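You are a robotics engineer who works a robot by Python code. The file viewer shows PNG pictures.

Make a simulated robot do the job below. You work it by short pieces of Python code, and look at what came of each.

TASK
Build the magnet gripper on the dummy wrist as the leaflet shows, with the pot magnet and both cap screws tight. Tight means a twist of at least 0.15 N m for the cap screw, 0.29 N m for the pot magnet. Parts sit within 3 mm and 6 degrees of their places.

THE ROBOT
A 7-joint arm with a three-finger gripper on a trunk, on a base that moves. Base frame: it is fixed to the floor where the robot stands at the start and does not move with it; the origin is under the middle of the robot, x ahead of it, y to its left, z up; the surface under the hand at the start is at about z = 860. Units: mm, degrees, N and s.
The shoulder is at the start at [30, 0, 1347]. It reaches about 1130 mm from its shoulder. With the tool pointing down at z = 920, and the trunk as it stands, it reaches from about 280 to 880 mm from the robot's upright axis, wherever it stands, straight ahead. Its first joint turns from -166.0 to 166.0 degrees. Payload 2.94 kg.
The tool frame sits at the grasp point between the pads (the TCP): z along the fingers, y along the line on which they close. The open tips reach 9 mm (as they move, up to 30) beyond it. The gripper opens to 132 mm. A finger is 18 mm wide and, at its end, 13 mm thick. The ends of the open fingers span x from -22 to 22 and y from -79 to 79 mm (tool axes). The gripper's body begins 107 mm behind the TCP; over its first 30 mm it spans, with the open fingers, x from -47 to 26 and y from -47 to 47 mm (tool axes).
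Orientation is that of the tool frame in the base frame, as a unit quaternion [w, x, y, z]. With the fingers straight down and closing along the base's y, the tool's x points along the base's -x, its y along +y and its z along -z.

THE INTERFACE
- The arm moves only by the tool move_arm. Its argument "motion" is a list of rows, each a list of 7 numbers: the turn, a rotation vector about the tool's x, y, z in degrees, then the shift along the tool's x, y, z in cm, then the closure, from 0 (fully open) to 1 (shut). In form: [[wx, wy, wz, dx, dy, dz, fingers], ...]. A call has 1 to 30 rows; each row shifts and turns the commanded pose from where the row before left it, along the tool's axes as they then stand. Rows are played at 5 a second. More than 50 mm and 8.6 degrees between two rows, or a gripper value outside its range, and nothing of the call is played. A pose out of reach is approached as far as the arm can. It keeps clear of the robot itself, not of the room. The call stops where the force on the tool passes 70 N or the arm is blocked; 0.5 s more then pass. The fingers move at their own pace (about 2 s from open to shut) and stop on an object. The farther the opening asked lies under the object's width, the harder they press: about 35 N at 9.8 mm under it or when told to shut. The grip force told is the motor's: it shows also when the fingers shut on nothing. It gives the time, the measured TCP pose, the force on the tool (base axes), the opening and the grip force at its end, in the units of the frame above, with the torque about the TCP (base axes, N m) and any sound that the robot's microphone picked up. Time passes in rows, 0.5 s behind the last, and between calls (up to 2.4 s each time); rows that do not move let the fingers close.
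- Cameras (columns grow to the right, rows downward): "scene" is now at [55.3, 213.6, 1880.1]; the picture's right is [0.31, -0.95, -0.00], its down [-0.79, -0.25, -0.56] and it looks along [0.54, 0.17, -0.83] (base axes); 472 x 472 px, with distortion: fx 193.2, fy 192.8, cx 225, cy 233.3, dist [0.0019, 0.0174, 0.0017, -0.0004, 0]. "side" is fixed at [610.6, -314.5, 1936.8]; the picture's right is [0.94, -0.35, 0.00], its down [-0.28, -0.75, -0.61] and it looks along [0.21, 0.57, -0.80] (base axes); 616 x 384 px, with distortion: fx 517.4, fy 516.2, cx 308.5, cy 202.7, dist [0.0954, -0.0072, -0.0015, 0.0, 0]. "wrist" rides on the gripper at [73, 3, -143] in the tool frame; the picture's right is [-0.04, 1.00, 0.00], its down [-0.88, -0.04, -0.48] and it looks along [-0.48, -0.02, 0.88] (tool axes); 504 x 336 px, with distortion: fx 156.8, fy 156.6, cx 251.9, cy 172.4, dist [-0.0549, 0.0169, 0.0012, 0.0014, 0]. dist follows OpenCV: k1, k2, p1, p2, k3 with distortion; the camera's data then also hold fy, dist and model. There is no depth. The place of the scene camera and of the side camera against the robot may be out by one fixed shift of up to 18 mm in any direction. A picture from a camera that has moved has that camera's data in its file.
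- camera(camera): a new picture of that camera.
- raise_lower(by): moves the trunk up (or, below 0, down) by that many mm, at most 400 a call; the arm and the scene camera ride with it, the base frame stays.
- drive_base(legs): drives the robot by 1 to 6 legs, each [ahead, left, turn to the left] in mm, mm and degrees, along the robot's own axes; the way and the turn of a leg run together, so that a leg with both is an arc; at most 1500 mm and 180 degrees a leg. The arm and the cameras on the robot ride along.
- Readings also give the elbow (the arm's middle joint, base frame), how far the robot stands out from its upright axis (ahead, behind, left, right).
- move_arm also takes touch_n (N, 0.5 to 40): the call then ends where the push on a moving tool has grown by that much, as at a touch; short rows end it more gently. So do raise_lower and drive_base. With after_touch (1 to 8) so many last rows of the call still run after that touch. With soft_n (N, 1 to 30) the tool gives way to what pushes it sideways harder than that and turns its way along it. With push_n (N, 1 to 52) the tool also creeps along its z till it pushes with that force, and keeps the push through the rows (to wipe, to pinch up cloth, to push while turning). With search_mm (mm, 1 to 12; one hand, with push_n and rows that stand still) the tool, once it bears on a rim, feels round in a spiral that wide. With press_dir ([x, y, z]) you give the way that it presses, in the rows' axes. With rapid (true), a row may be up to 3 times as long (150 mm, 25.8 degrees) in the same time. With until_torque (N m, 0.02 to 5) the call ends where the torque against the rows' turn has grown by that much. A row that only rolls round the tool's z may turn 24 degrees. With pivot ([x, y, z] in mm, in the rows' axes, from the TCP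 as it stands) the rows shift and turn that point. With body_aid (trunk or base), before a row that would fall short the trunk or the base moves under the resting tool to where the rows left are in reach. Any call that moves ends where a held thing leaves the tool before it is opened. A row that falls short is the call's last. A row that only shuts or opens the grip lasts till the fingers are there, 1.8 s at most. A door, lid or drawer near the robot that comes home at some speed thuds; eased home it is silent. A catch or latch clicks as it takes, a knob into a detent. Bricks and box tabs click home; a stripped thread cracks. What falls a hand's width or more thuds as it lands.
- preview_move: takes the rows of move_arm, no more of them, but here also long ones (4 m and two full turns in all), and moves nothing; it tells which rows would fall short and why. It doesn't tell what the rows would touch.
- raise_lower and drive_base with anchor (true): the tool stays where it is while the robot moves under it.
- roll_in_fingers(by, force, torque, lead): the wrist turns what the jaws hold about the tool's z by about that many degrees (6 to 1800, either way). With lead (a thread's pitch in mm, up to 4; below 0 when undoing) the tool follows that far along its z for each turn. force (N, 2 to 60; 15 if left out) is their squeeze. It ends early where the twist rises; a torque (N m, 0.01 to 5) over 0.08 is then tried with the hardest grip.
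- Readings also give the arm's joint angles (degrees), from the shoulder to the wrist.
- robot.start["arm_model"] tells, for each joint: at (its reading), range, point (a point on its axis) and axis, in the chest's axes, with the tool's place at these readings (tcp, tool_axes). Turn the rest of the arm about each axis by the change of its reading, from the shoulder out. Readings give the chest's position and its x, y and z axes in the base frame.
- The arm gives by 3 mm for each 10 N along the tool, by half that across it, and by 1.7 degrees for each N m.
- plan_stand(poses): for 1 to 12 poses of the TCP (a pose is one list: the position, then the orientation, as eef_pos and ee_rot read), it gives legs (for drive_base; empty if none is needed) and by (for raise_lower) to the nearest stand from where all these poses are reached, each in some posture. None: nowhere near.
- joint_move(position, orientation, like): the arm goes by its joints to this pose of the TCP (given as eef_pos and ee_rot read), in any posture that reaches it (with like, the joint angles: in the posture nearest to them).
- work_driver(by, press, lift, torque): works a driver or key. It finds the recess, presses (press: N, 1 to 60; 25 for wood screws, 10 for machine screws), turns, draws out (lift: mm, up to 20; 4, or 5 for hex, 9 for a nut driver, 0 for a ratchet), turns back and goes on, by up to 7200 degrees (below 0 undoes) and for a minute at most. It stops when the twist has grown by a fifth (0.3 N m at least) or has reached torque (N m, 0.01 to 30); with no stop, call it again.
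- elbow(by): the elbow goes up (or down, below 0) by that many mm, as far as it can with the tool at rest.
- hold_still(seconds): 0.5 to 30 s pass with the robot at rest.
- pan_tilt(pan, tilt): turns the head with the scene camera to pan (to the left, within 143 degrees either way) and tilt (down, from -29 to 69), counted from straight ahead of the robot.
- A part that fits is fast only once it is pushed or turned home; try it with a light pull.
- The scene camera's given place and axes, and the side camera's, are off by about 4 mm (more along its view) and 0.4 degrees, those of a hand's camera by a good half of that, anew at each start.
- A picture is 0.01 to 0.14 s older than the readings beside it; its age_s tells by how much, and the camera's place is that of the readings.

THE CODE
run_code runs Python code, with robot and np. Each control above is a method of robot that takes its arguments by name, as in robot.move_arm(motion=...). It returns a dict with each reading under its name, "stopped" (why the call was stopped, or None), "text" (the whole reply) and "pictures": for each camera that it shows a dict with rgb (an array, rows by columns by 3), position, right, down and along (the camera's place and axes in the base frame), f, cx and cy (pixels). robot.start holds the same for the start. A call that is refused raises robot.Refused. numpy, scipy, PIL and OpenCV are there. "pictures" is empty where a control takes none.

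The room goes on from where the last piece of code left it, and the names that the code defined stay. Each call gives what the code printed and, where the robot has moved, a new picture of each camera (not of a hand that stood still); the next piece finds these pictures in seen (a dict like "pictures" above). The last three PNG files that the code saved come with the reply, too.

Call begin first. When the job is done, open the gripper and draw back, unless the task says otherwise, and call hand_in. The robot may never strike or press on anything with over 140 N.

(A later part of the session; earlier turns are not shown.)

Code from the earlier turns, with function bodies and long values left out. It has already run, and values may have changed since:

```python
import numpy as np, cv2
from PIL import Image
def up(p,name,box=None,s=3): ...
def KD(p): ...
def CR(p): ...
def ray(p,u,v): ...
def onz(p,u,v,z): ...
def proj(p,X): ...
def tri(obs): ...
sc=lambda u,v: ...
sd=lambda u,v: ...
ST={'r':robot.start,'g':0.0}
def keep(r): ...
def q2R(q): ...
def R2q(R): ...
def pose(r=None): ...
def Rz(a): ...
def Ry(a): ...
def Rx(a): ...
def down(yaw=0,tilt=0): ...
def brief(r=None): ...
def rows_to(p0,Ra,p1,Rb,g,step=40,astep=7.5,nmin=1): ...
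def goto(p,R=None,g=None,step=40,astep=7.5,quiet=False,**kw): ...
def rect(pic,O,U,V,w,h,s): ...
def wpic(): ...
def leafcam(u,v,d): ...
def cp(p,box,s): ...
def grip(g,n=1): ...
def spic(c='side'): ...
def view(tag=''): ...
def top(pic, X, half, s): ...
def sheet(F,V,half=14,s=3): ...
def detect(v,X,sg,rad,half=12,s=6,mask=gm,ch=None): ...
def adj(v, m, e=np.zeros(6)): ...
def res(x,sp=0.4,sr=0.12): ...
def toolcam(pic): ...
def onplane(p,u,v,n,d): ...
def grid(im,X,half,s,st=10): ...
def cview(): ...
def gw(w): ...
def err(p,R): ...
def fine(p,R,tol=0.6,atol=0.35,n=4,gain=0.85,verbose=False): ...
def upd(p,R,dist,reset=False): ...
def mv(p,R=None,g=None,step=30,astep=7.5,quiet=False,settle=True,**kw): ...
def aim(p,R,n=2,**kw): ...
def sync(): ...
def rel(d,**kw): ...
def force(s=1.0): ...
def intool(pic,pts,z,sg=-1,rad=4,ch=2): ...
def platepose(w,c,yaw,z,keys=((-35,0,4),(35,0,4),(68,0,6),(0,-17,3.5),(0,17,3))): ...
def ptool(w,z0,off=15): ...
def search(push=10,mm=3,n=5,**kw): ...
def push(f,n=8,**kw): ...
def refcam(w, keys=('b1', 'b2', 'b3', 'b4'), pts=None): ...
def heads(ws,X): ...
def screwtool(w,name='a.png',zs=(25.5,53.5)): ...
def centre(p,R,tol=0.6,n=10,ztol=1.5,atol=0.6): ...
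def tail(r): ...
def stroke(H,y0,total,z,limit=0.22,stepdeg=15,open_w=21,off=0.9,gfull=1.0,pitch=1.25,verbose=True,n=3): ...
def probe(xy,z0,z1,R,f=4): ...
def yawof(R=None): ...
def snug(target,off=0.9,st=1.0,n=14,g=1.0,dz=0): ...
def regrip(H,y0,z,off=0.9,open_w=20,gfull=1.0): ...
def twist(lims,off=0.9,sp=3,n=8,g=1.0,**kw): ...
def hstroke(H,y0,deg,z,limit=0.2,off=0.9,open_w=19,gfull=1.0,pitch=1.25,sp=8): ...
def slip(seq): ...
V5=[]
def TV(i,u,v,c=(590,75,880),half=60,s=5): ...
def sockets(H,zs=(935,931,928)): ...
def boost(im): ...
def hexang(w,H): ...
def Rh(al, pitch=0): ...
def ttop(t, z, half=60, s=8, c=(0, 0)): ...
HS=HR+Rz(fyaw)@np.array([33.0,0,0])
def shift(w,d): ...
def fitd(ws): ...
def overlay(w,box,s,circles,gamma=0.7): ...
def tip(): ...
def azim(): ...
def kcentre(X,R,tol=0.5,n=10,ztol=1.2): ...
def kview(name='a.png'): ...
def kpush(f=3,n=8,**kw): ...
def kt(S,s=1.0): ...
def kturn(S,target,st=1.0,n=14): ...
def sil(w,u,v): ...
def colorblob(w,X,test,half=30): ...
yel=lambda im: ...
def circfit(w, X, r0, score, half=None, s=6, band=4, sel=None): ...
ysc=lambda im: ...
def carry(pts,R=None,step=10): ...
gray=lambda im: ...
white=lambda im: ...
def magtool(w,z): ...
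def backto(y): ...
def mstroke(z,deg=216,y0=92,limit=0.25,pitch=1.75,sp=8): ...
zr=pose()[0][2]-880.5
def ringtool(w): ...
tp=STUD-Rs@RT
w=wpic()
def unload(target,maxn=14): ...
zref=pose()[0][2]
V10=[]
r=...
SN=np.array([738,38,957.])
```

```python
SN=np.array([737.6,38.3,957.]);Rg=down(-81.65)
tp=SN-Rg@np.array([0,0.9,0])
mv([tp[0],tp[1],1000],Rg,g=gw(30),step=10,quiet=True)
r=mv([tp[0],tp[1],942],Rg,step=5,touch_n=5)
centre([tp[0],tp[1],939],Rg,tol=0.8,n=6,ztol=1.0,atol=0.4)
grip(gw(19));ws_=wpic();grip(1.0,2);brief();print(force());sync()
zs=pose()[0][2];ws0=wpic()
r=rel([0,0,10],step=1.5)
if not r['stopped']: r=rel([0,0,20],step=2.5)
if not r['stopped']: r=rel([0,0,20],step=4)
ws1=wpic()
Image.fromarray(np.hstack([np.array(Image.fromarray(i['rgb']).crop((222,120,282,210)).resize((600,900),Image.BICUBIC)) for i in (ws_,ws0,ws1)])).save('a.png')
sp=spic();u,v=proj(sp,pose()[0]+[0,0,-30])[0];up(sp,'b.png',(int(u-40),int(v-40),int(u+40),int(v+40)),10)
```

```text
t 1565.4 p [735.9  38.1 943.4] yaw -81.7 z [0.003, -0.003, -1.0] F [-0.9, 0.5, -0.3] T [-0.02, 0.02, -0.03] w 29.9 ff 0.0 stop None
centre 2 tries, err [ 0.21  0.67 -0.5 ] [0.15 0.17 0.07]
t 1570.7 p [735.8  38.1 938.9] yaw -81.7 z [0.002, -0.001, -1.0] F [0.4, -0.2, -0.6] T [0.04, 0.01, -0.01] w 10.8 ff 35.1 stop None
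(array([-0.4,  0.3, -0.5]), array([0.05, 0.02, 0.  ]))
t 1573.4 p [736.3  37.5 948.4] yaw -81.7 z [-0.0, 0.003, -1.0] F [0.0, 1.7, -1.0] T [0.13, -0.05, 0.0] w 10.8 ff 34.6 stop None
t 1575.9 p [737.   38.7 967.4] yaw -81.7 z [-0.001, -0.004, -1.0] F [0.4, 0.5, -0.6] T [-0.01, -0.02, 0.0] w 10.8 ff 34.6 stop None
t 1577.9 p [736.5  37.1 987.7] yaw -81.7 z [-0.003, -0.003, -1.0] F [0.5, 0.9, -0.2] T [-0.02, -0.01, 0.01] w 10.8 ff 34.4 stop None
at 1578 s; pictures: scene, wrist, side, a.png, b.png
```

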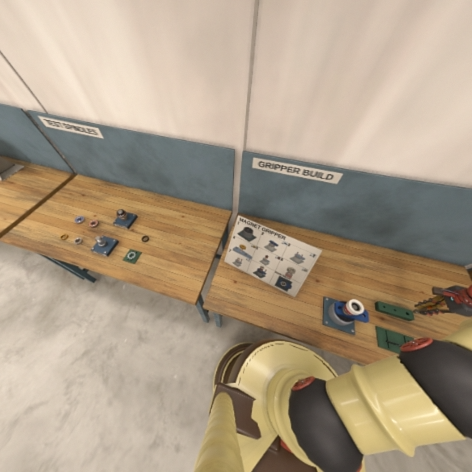

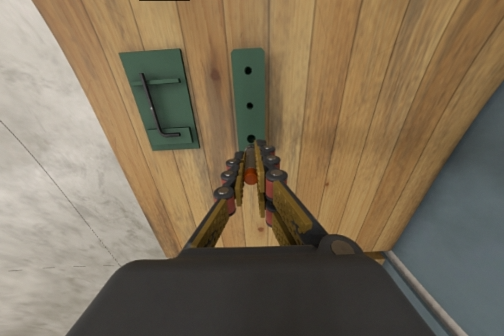

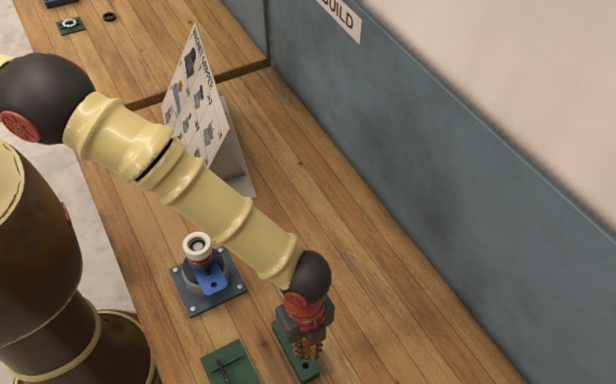

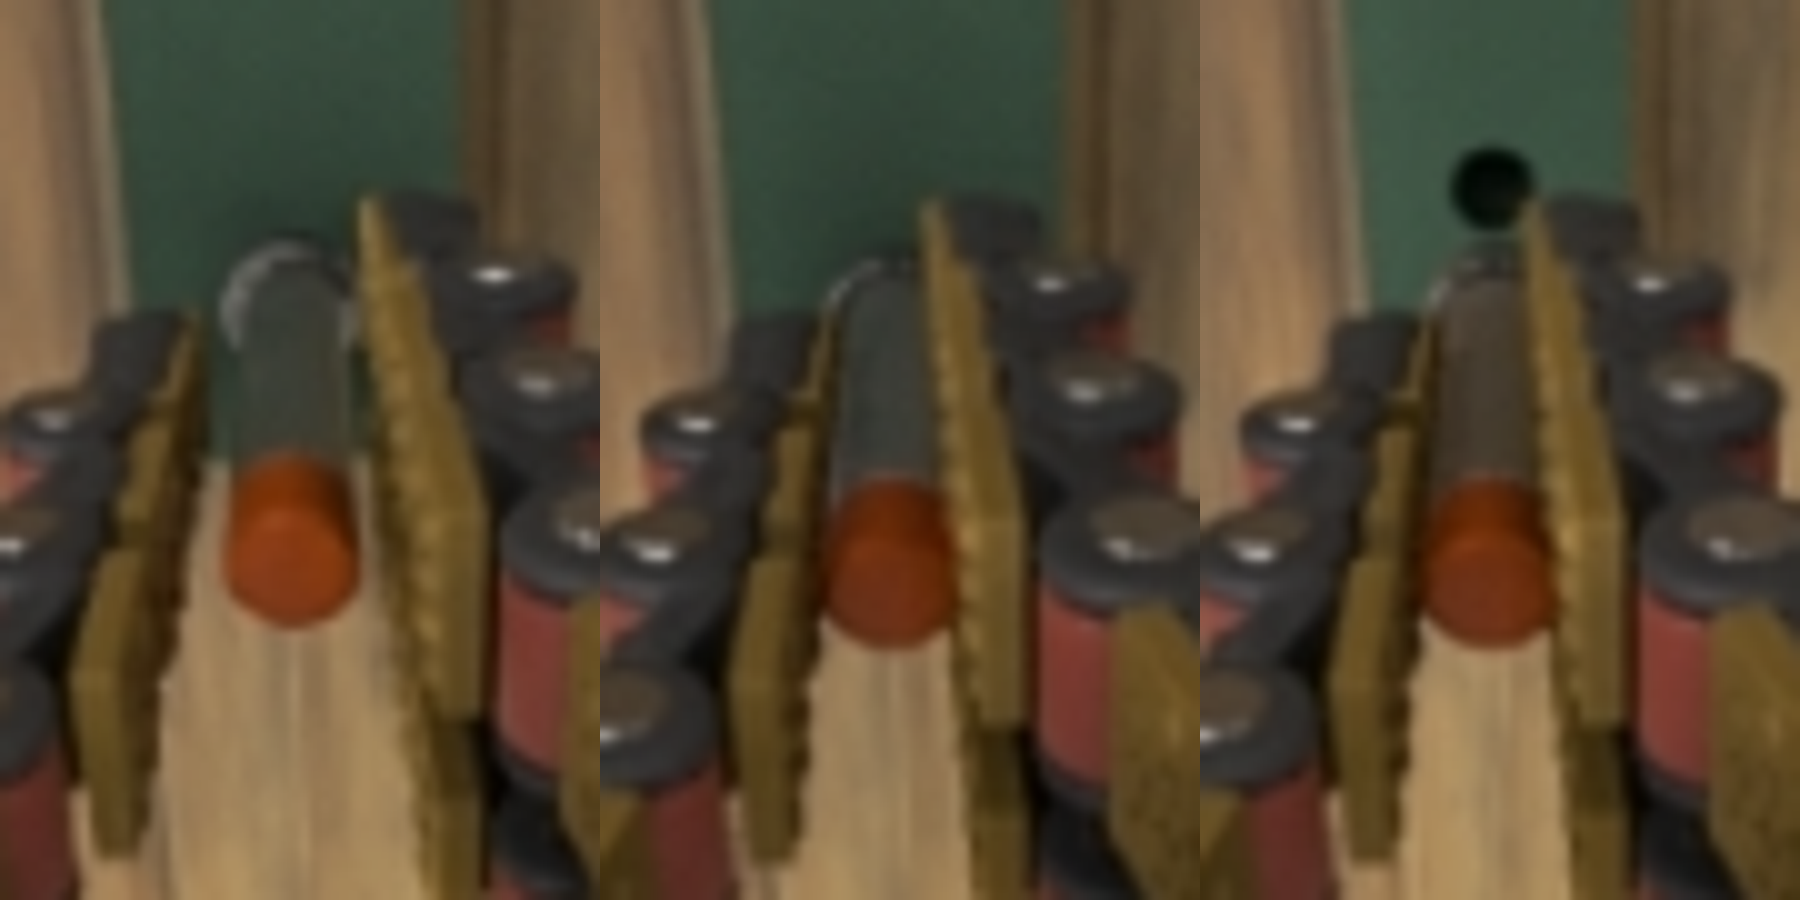

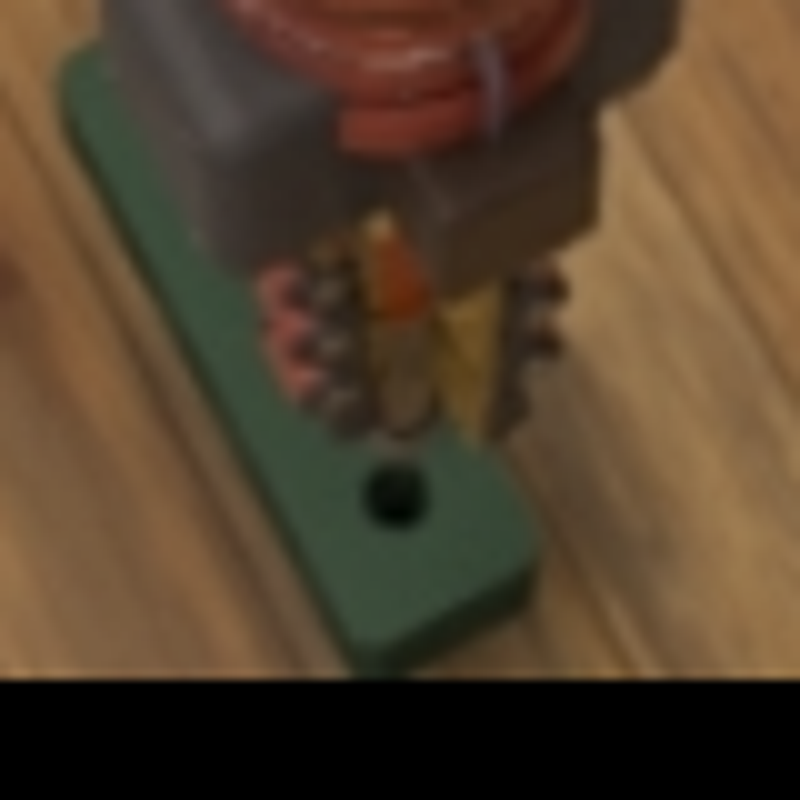

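```python
print(HS)
Rs=down(-81.65);tp=HS-Rs@np.array([0,0.9,0])
ok=carry([[735,45,1060]],step=8) and carry([[tp[0],tp[1],1060]],Rs,step=12)
if ok:
    mv([tp[0],tp[1],1033],Rs,step=4,touch_n=4)
    centre([tp[0],tp[1],1027],Rs,tol=0.6,n=8,atol=0.35)
    w=cview()
    r=mv([tp[0],tp[1],1000],Rs,step=1,touch_n=4);print(force(),pose()[0]-tp,tail(r))
w2=cview()
Image.fromarray(np.hstack([np.array(Image.fromarray(i['rgb']).crop((222,115,282,205)).resize((600,900),Image.BICUBIC)) for i in (w,w2)])).save('a.png')
up(spic(),'b.png',(160,200,260,320),8)
```

```text
[605.68 248.8  951.  ]
t 1581.3 p [ 736.    44.7 1061. ] yaw -81.6 z [-0.001, -0.002, -1.0] F [0.7, 0.5, -0.3] T [0.01, -0.01, 0.01] w 10.8 ff 35.3 stop None
t 1586.3 p [ 601.2  247.8 1061.4] yaw -81.7 z [-0.003, 0.005, -1.0] F [0.0, -0.1, -0.6] T [0.01, 0.0, -0.01] w 10.8 ff 35.1 stop None
t 1588.3 p [ 607.8  248.6 1034. ] yaw -81.7 z [-0.001, -0.004, -1.0] F [0.6, 0.5, 0.3] T [0.03, 0.01, 0.01] w 10.8 ff 34.7 stop None
centre 5 tries, err [-0.31 -0.33  0.  ] [ 0.25 -0.06 -0.  ]
t 1599.9 p [ 604.3  248.2 1005.1] yaw -81.7 z [-0.003, -0.003, -1.0] F [-0.5, 2.9, -0.7] T [0.01, 0.05, 0.0] w 10.8 ff 34.5 stop stopped in row 24: the force on the tool changed by as much as was asked; the commanded pose now lies on the row's line, as far along as the tool got
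(array([-0.3,  5.7,  0. ]), array([0.05, 0.07, 0.01])) [-0.39 -0.57 54.1 ] heard: snap
stopped in row 24: the force on the tool changed by as much as was asked; the commanded pose now lies on the row's line, as far along as the tool got
at 1601 s; pictures: scene, wrist, side, a.png, b.png
```

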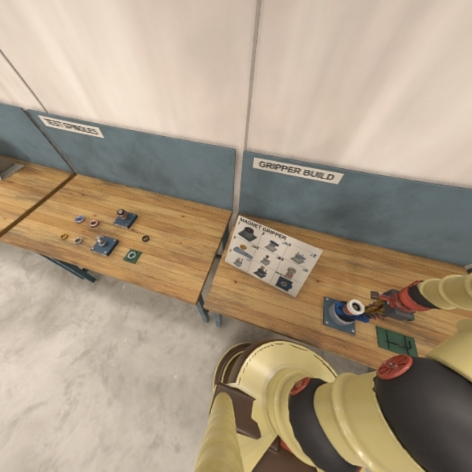

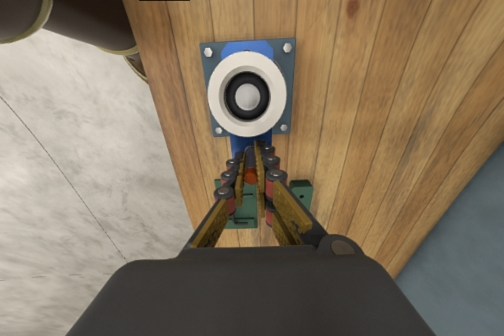

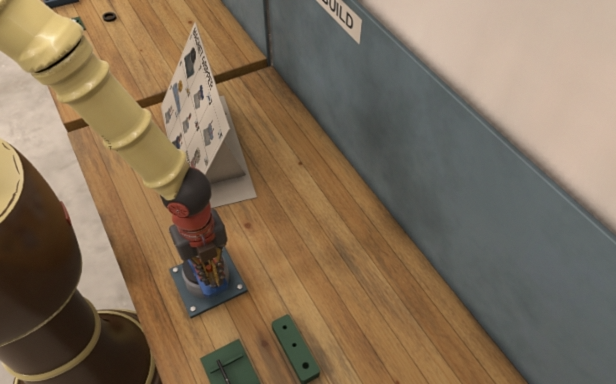

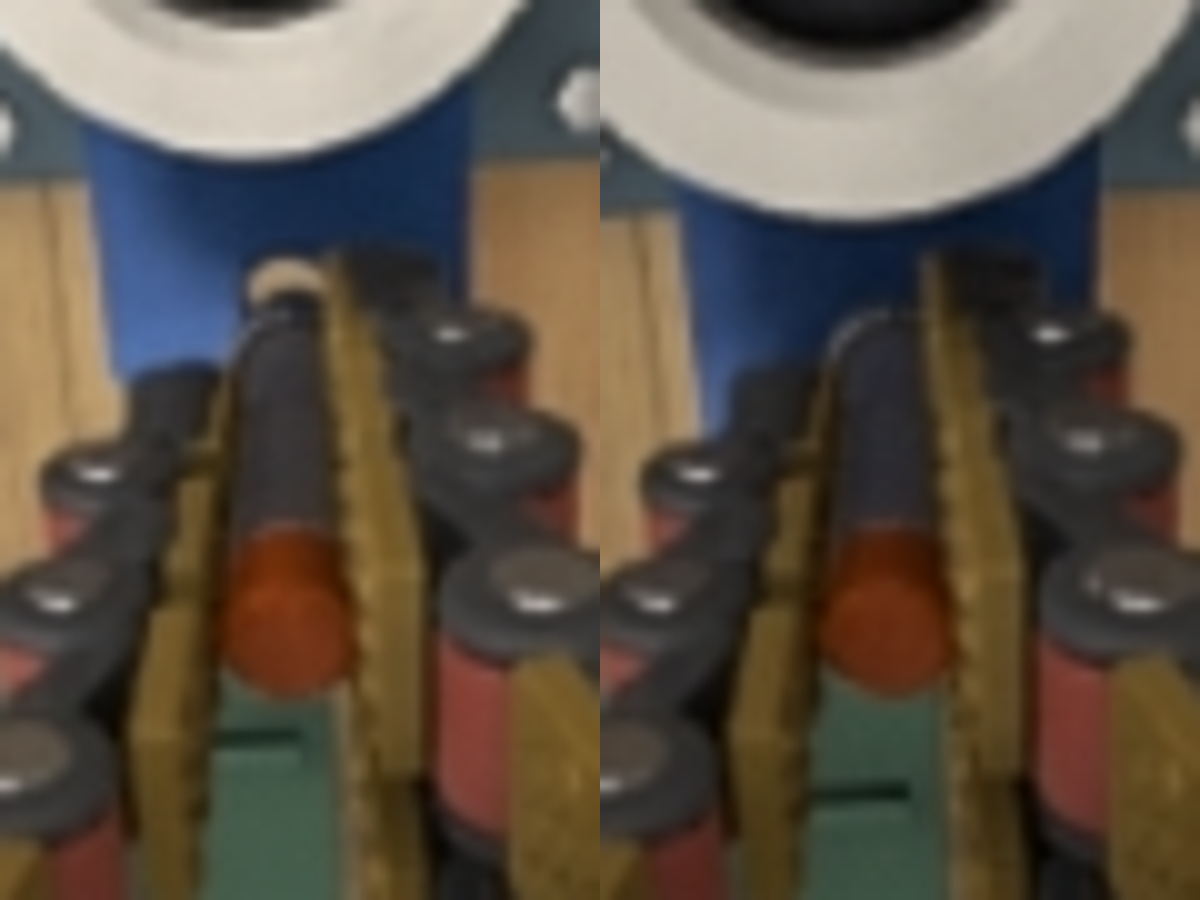

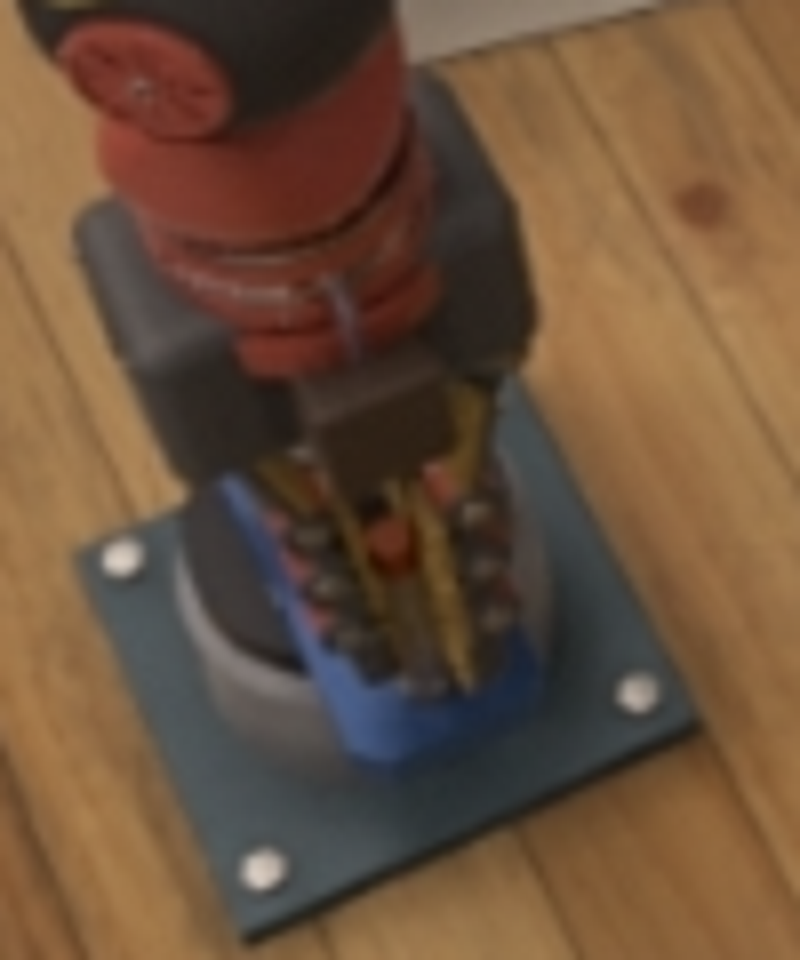

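```python
r=keep(robot.move_arm(motion=rows_to(np.zeros(3),pose()[1],np.array([0,0.8,0.]),pose()[1],ST['g'],step=1)));brief()
r=push(12,n=8);print(tail(r));print(force())
zref=pose()[0][2]
unload(-2.5);print(force(),pose()[0][2]-zref)
r=keep(robot.move_arm(motion=[[0,0,0,0,0,0.08,ST['g']]]));brief()
grip(gw(34));sync();brief()
rel([0,0,25],step=4,quiet=True);mv([605,248,1090],step=10)
up(spic(),'b.png',(150,200,270,330),7)
```

```text
t 1601.7 p [ 604.3  248.2 1005.1] yaw -81.7 z [-0.003, -0.003, -1.0] F [1.1, 3.5, -1.5] T [0.02, 0.04, -0.06] w 10.8 ff 34.9 stop None
t 1603.5 p [ 604.4  248.2 1005.1] yaw -81.7 z [-0.003, -0.003, -1.0] F [-2.7, 3.1, 12.1] T [0.06, 0.14, -0.02] w 10.8 ff 35.0 stop None

(array([-2.7,  2.8, 11.1]), array([ 0.09,  0.1 , -0.04]))
[ 604.4  248.2 1005.1] [-1.3, 1.0, 6.4] 
[ 604.3  248.3 1005.1] [0.6, -1.2, -1.2] 
[ 604.3  248.3 1005.1] [2.7, -1.5, -2.1] 
[ 604.3  248.3 1005.1] [2.2, -1.2, -0.5] 
[ 604.3  248.3 1005.1] [2.1, -2.7, -4.2] 
(array([ 2.5, -2.3, -4.4]), array([-0.03, -0.03, -0.01])) 0.0
t 1611.7 p [ 604.3  248.3 1005.1] yaw -81.7 z [-0.001, -0.004, -1.0] F [1.8, -2.1, -1.5] T [0.0, 0.04, 0.03] w 10.8 ff 34.8 stop None
t 1613.5 p [ 603.7  248.3 1004.8] yaw -81.7 z [-0.004, -0.005, -1.0] F [-0.2, 0.7, -0.5] T [-0.02, 0.0, -0.01] w 33.9 ff 0.0 stop None
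t 1617.6 p [ 605.8  247.6 1089.7] yaw -81.7 z [-0.001, -0.004, -1.0] F [0.0, -0.1, -0.5] T [-0.03, -0.01, 0.01] w 33.9 ff 0.2 stop None
at 1618 s; pictures: scene, wrist, side, b.png
```

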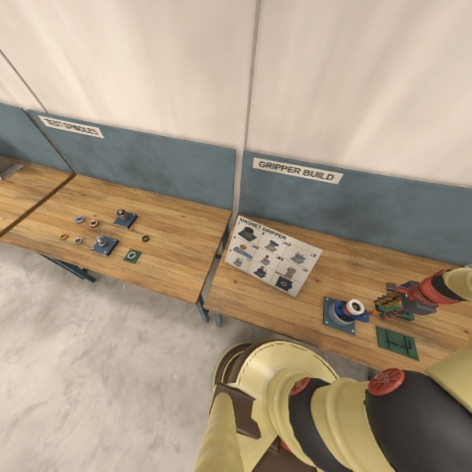

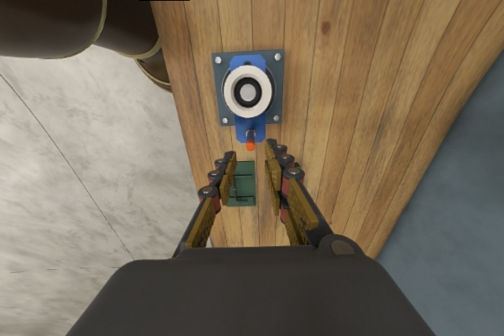

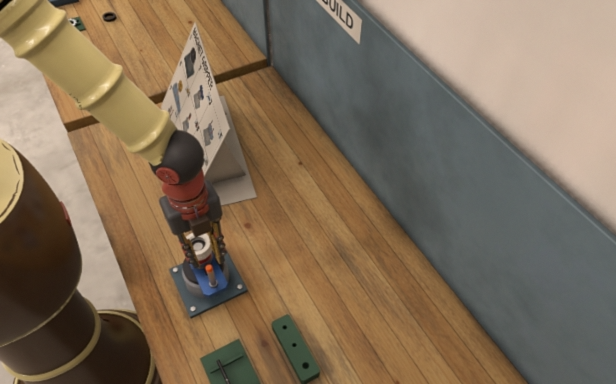

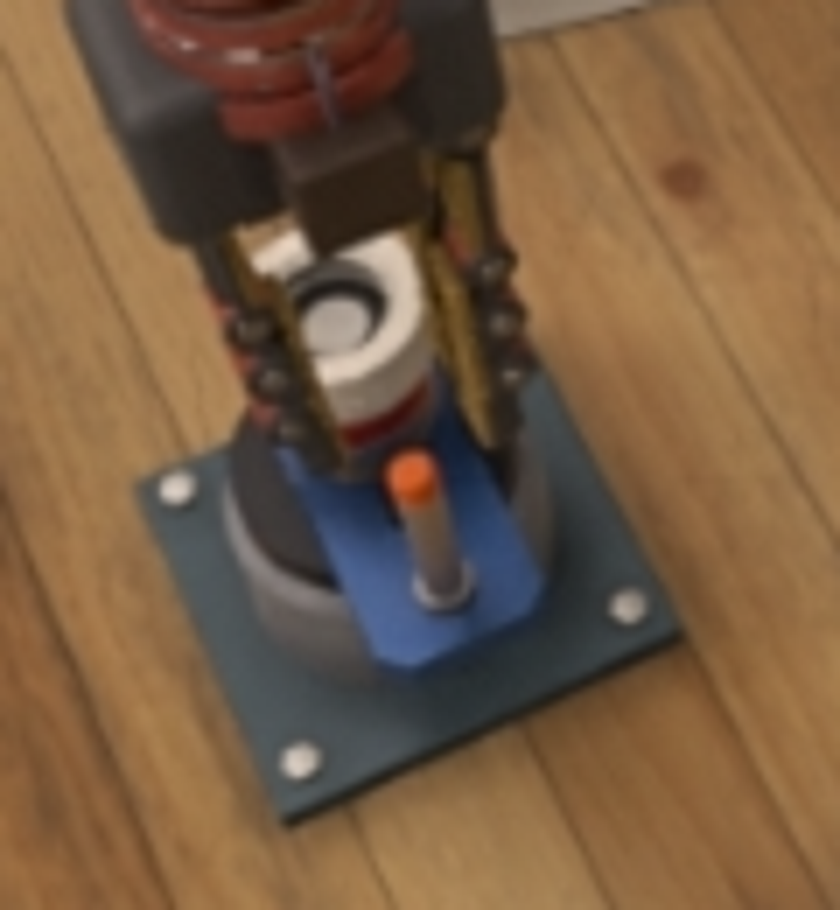

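```python
print(pose())
r=mv([605,240,1150],step=15)
r=mv([560,130,1170],down(-50),g=0.0)
grip(0.0)
print(pose())
```

```text
(array([ 604.9,  247.6, 1089. ]), array([[-0.15,  0.99, -0.  ],
       [ 0.99,  0.15, -0.  ],
       [-0.  , -0.  , -1.  ]]))
t 1619.5 p [ 605.9  237.5 1152. ] yaw -81.7 z [-0.001, -0.004, -1.0] F [0.0, -0.2, -0.4] T [0.02, -0.01, 0.02] w 33.9 ff 0.1 stop None
t 1621.5 p [ 559.1  131.5 1170.6] yaw -49.9 z [0.007, 0.006, -1.0] F [0.3, -1.1, -0.4] T [0.0, 0.03, 0.03] w 131.2 ff 0.1 stop None
(array([ 559.7,  131.1, 1170.8]), array([[-0.64,  0.77,  0.01],
       [ 0.77,  0.64,  0.  ],
       [-0.  ,  0.01, -1.  ]]))
at 1622 s; pictures: scene, wrist, side
```

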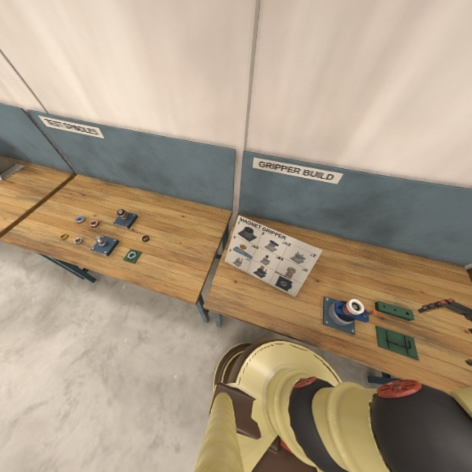

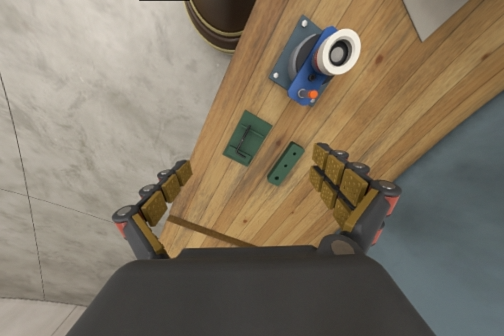

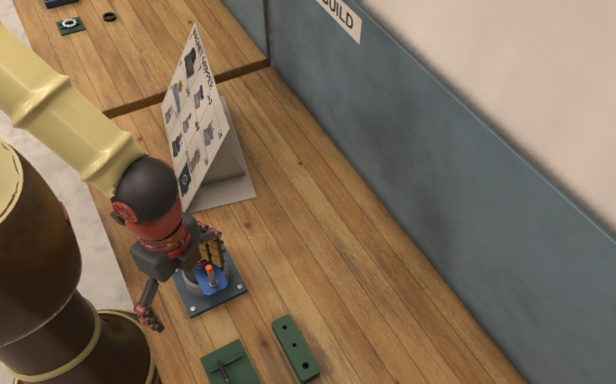

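```python
from PIL import Image
def z(cam,box,s,name):
    im=Image.fromarray(np.asarray(seen[cam]['rgb']).astype('uint8')).crop(box)
    im.resize((im.width*s,im.height*s),Image.LANCZOS).save(name)
z('wrist',(210,0,380,200),5,'fin_w.png')
z('scene',(215,205,435,375),5,'fin_s.png')
```

```text
at 1622 s; pictures: fin_w.png, fin_s.png
```

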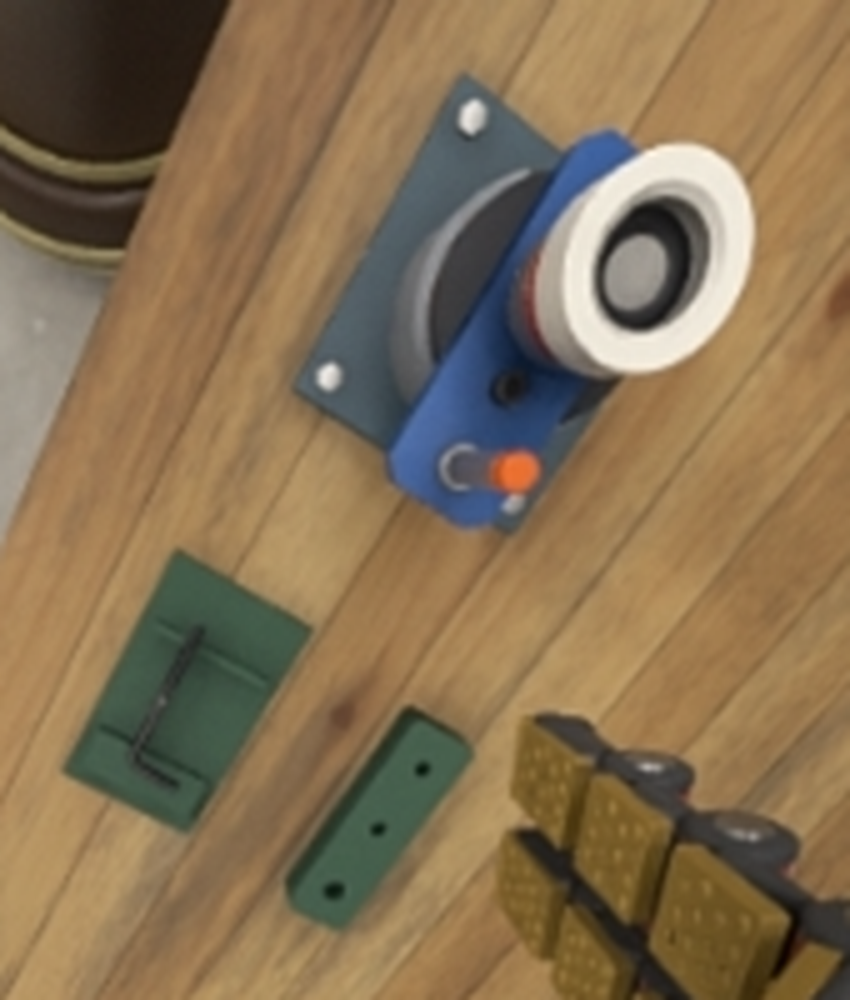

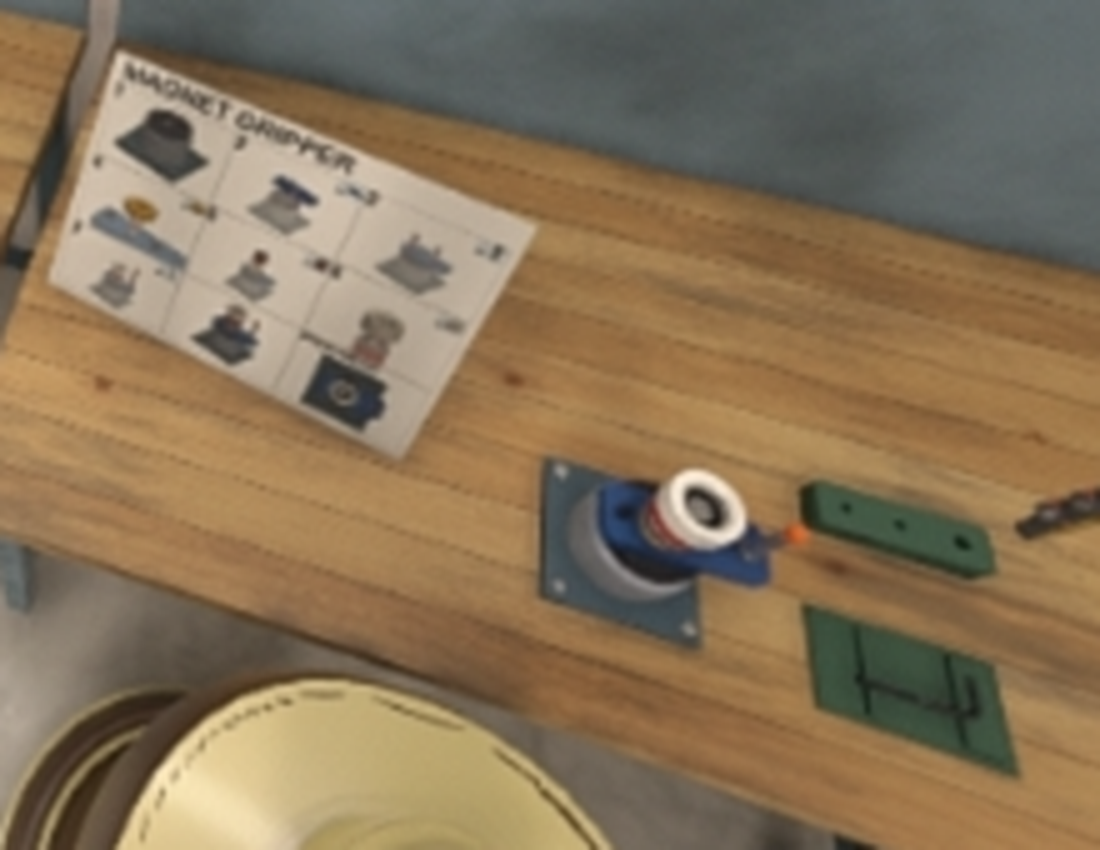

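Request:
hand_in()

```text
Handed in.
```

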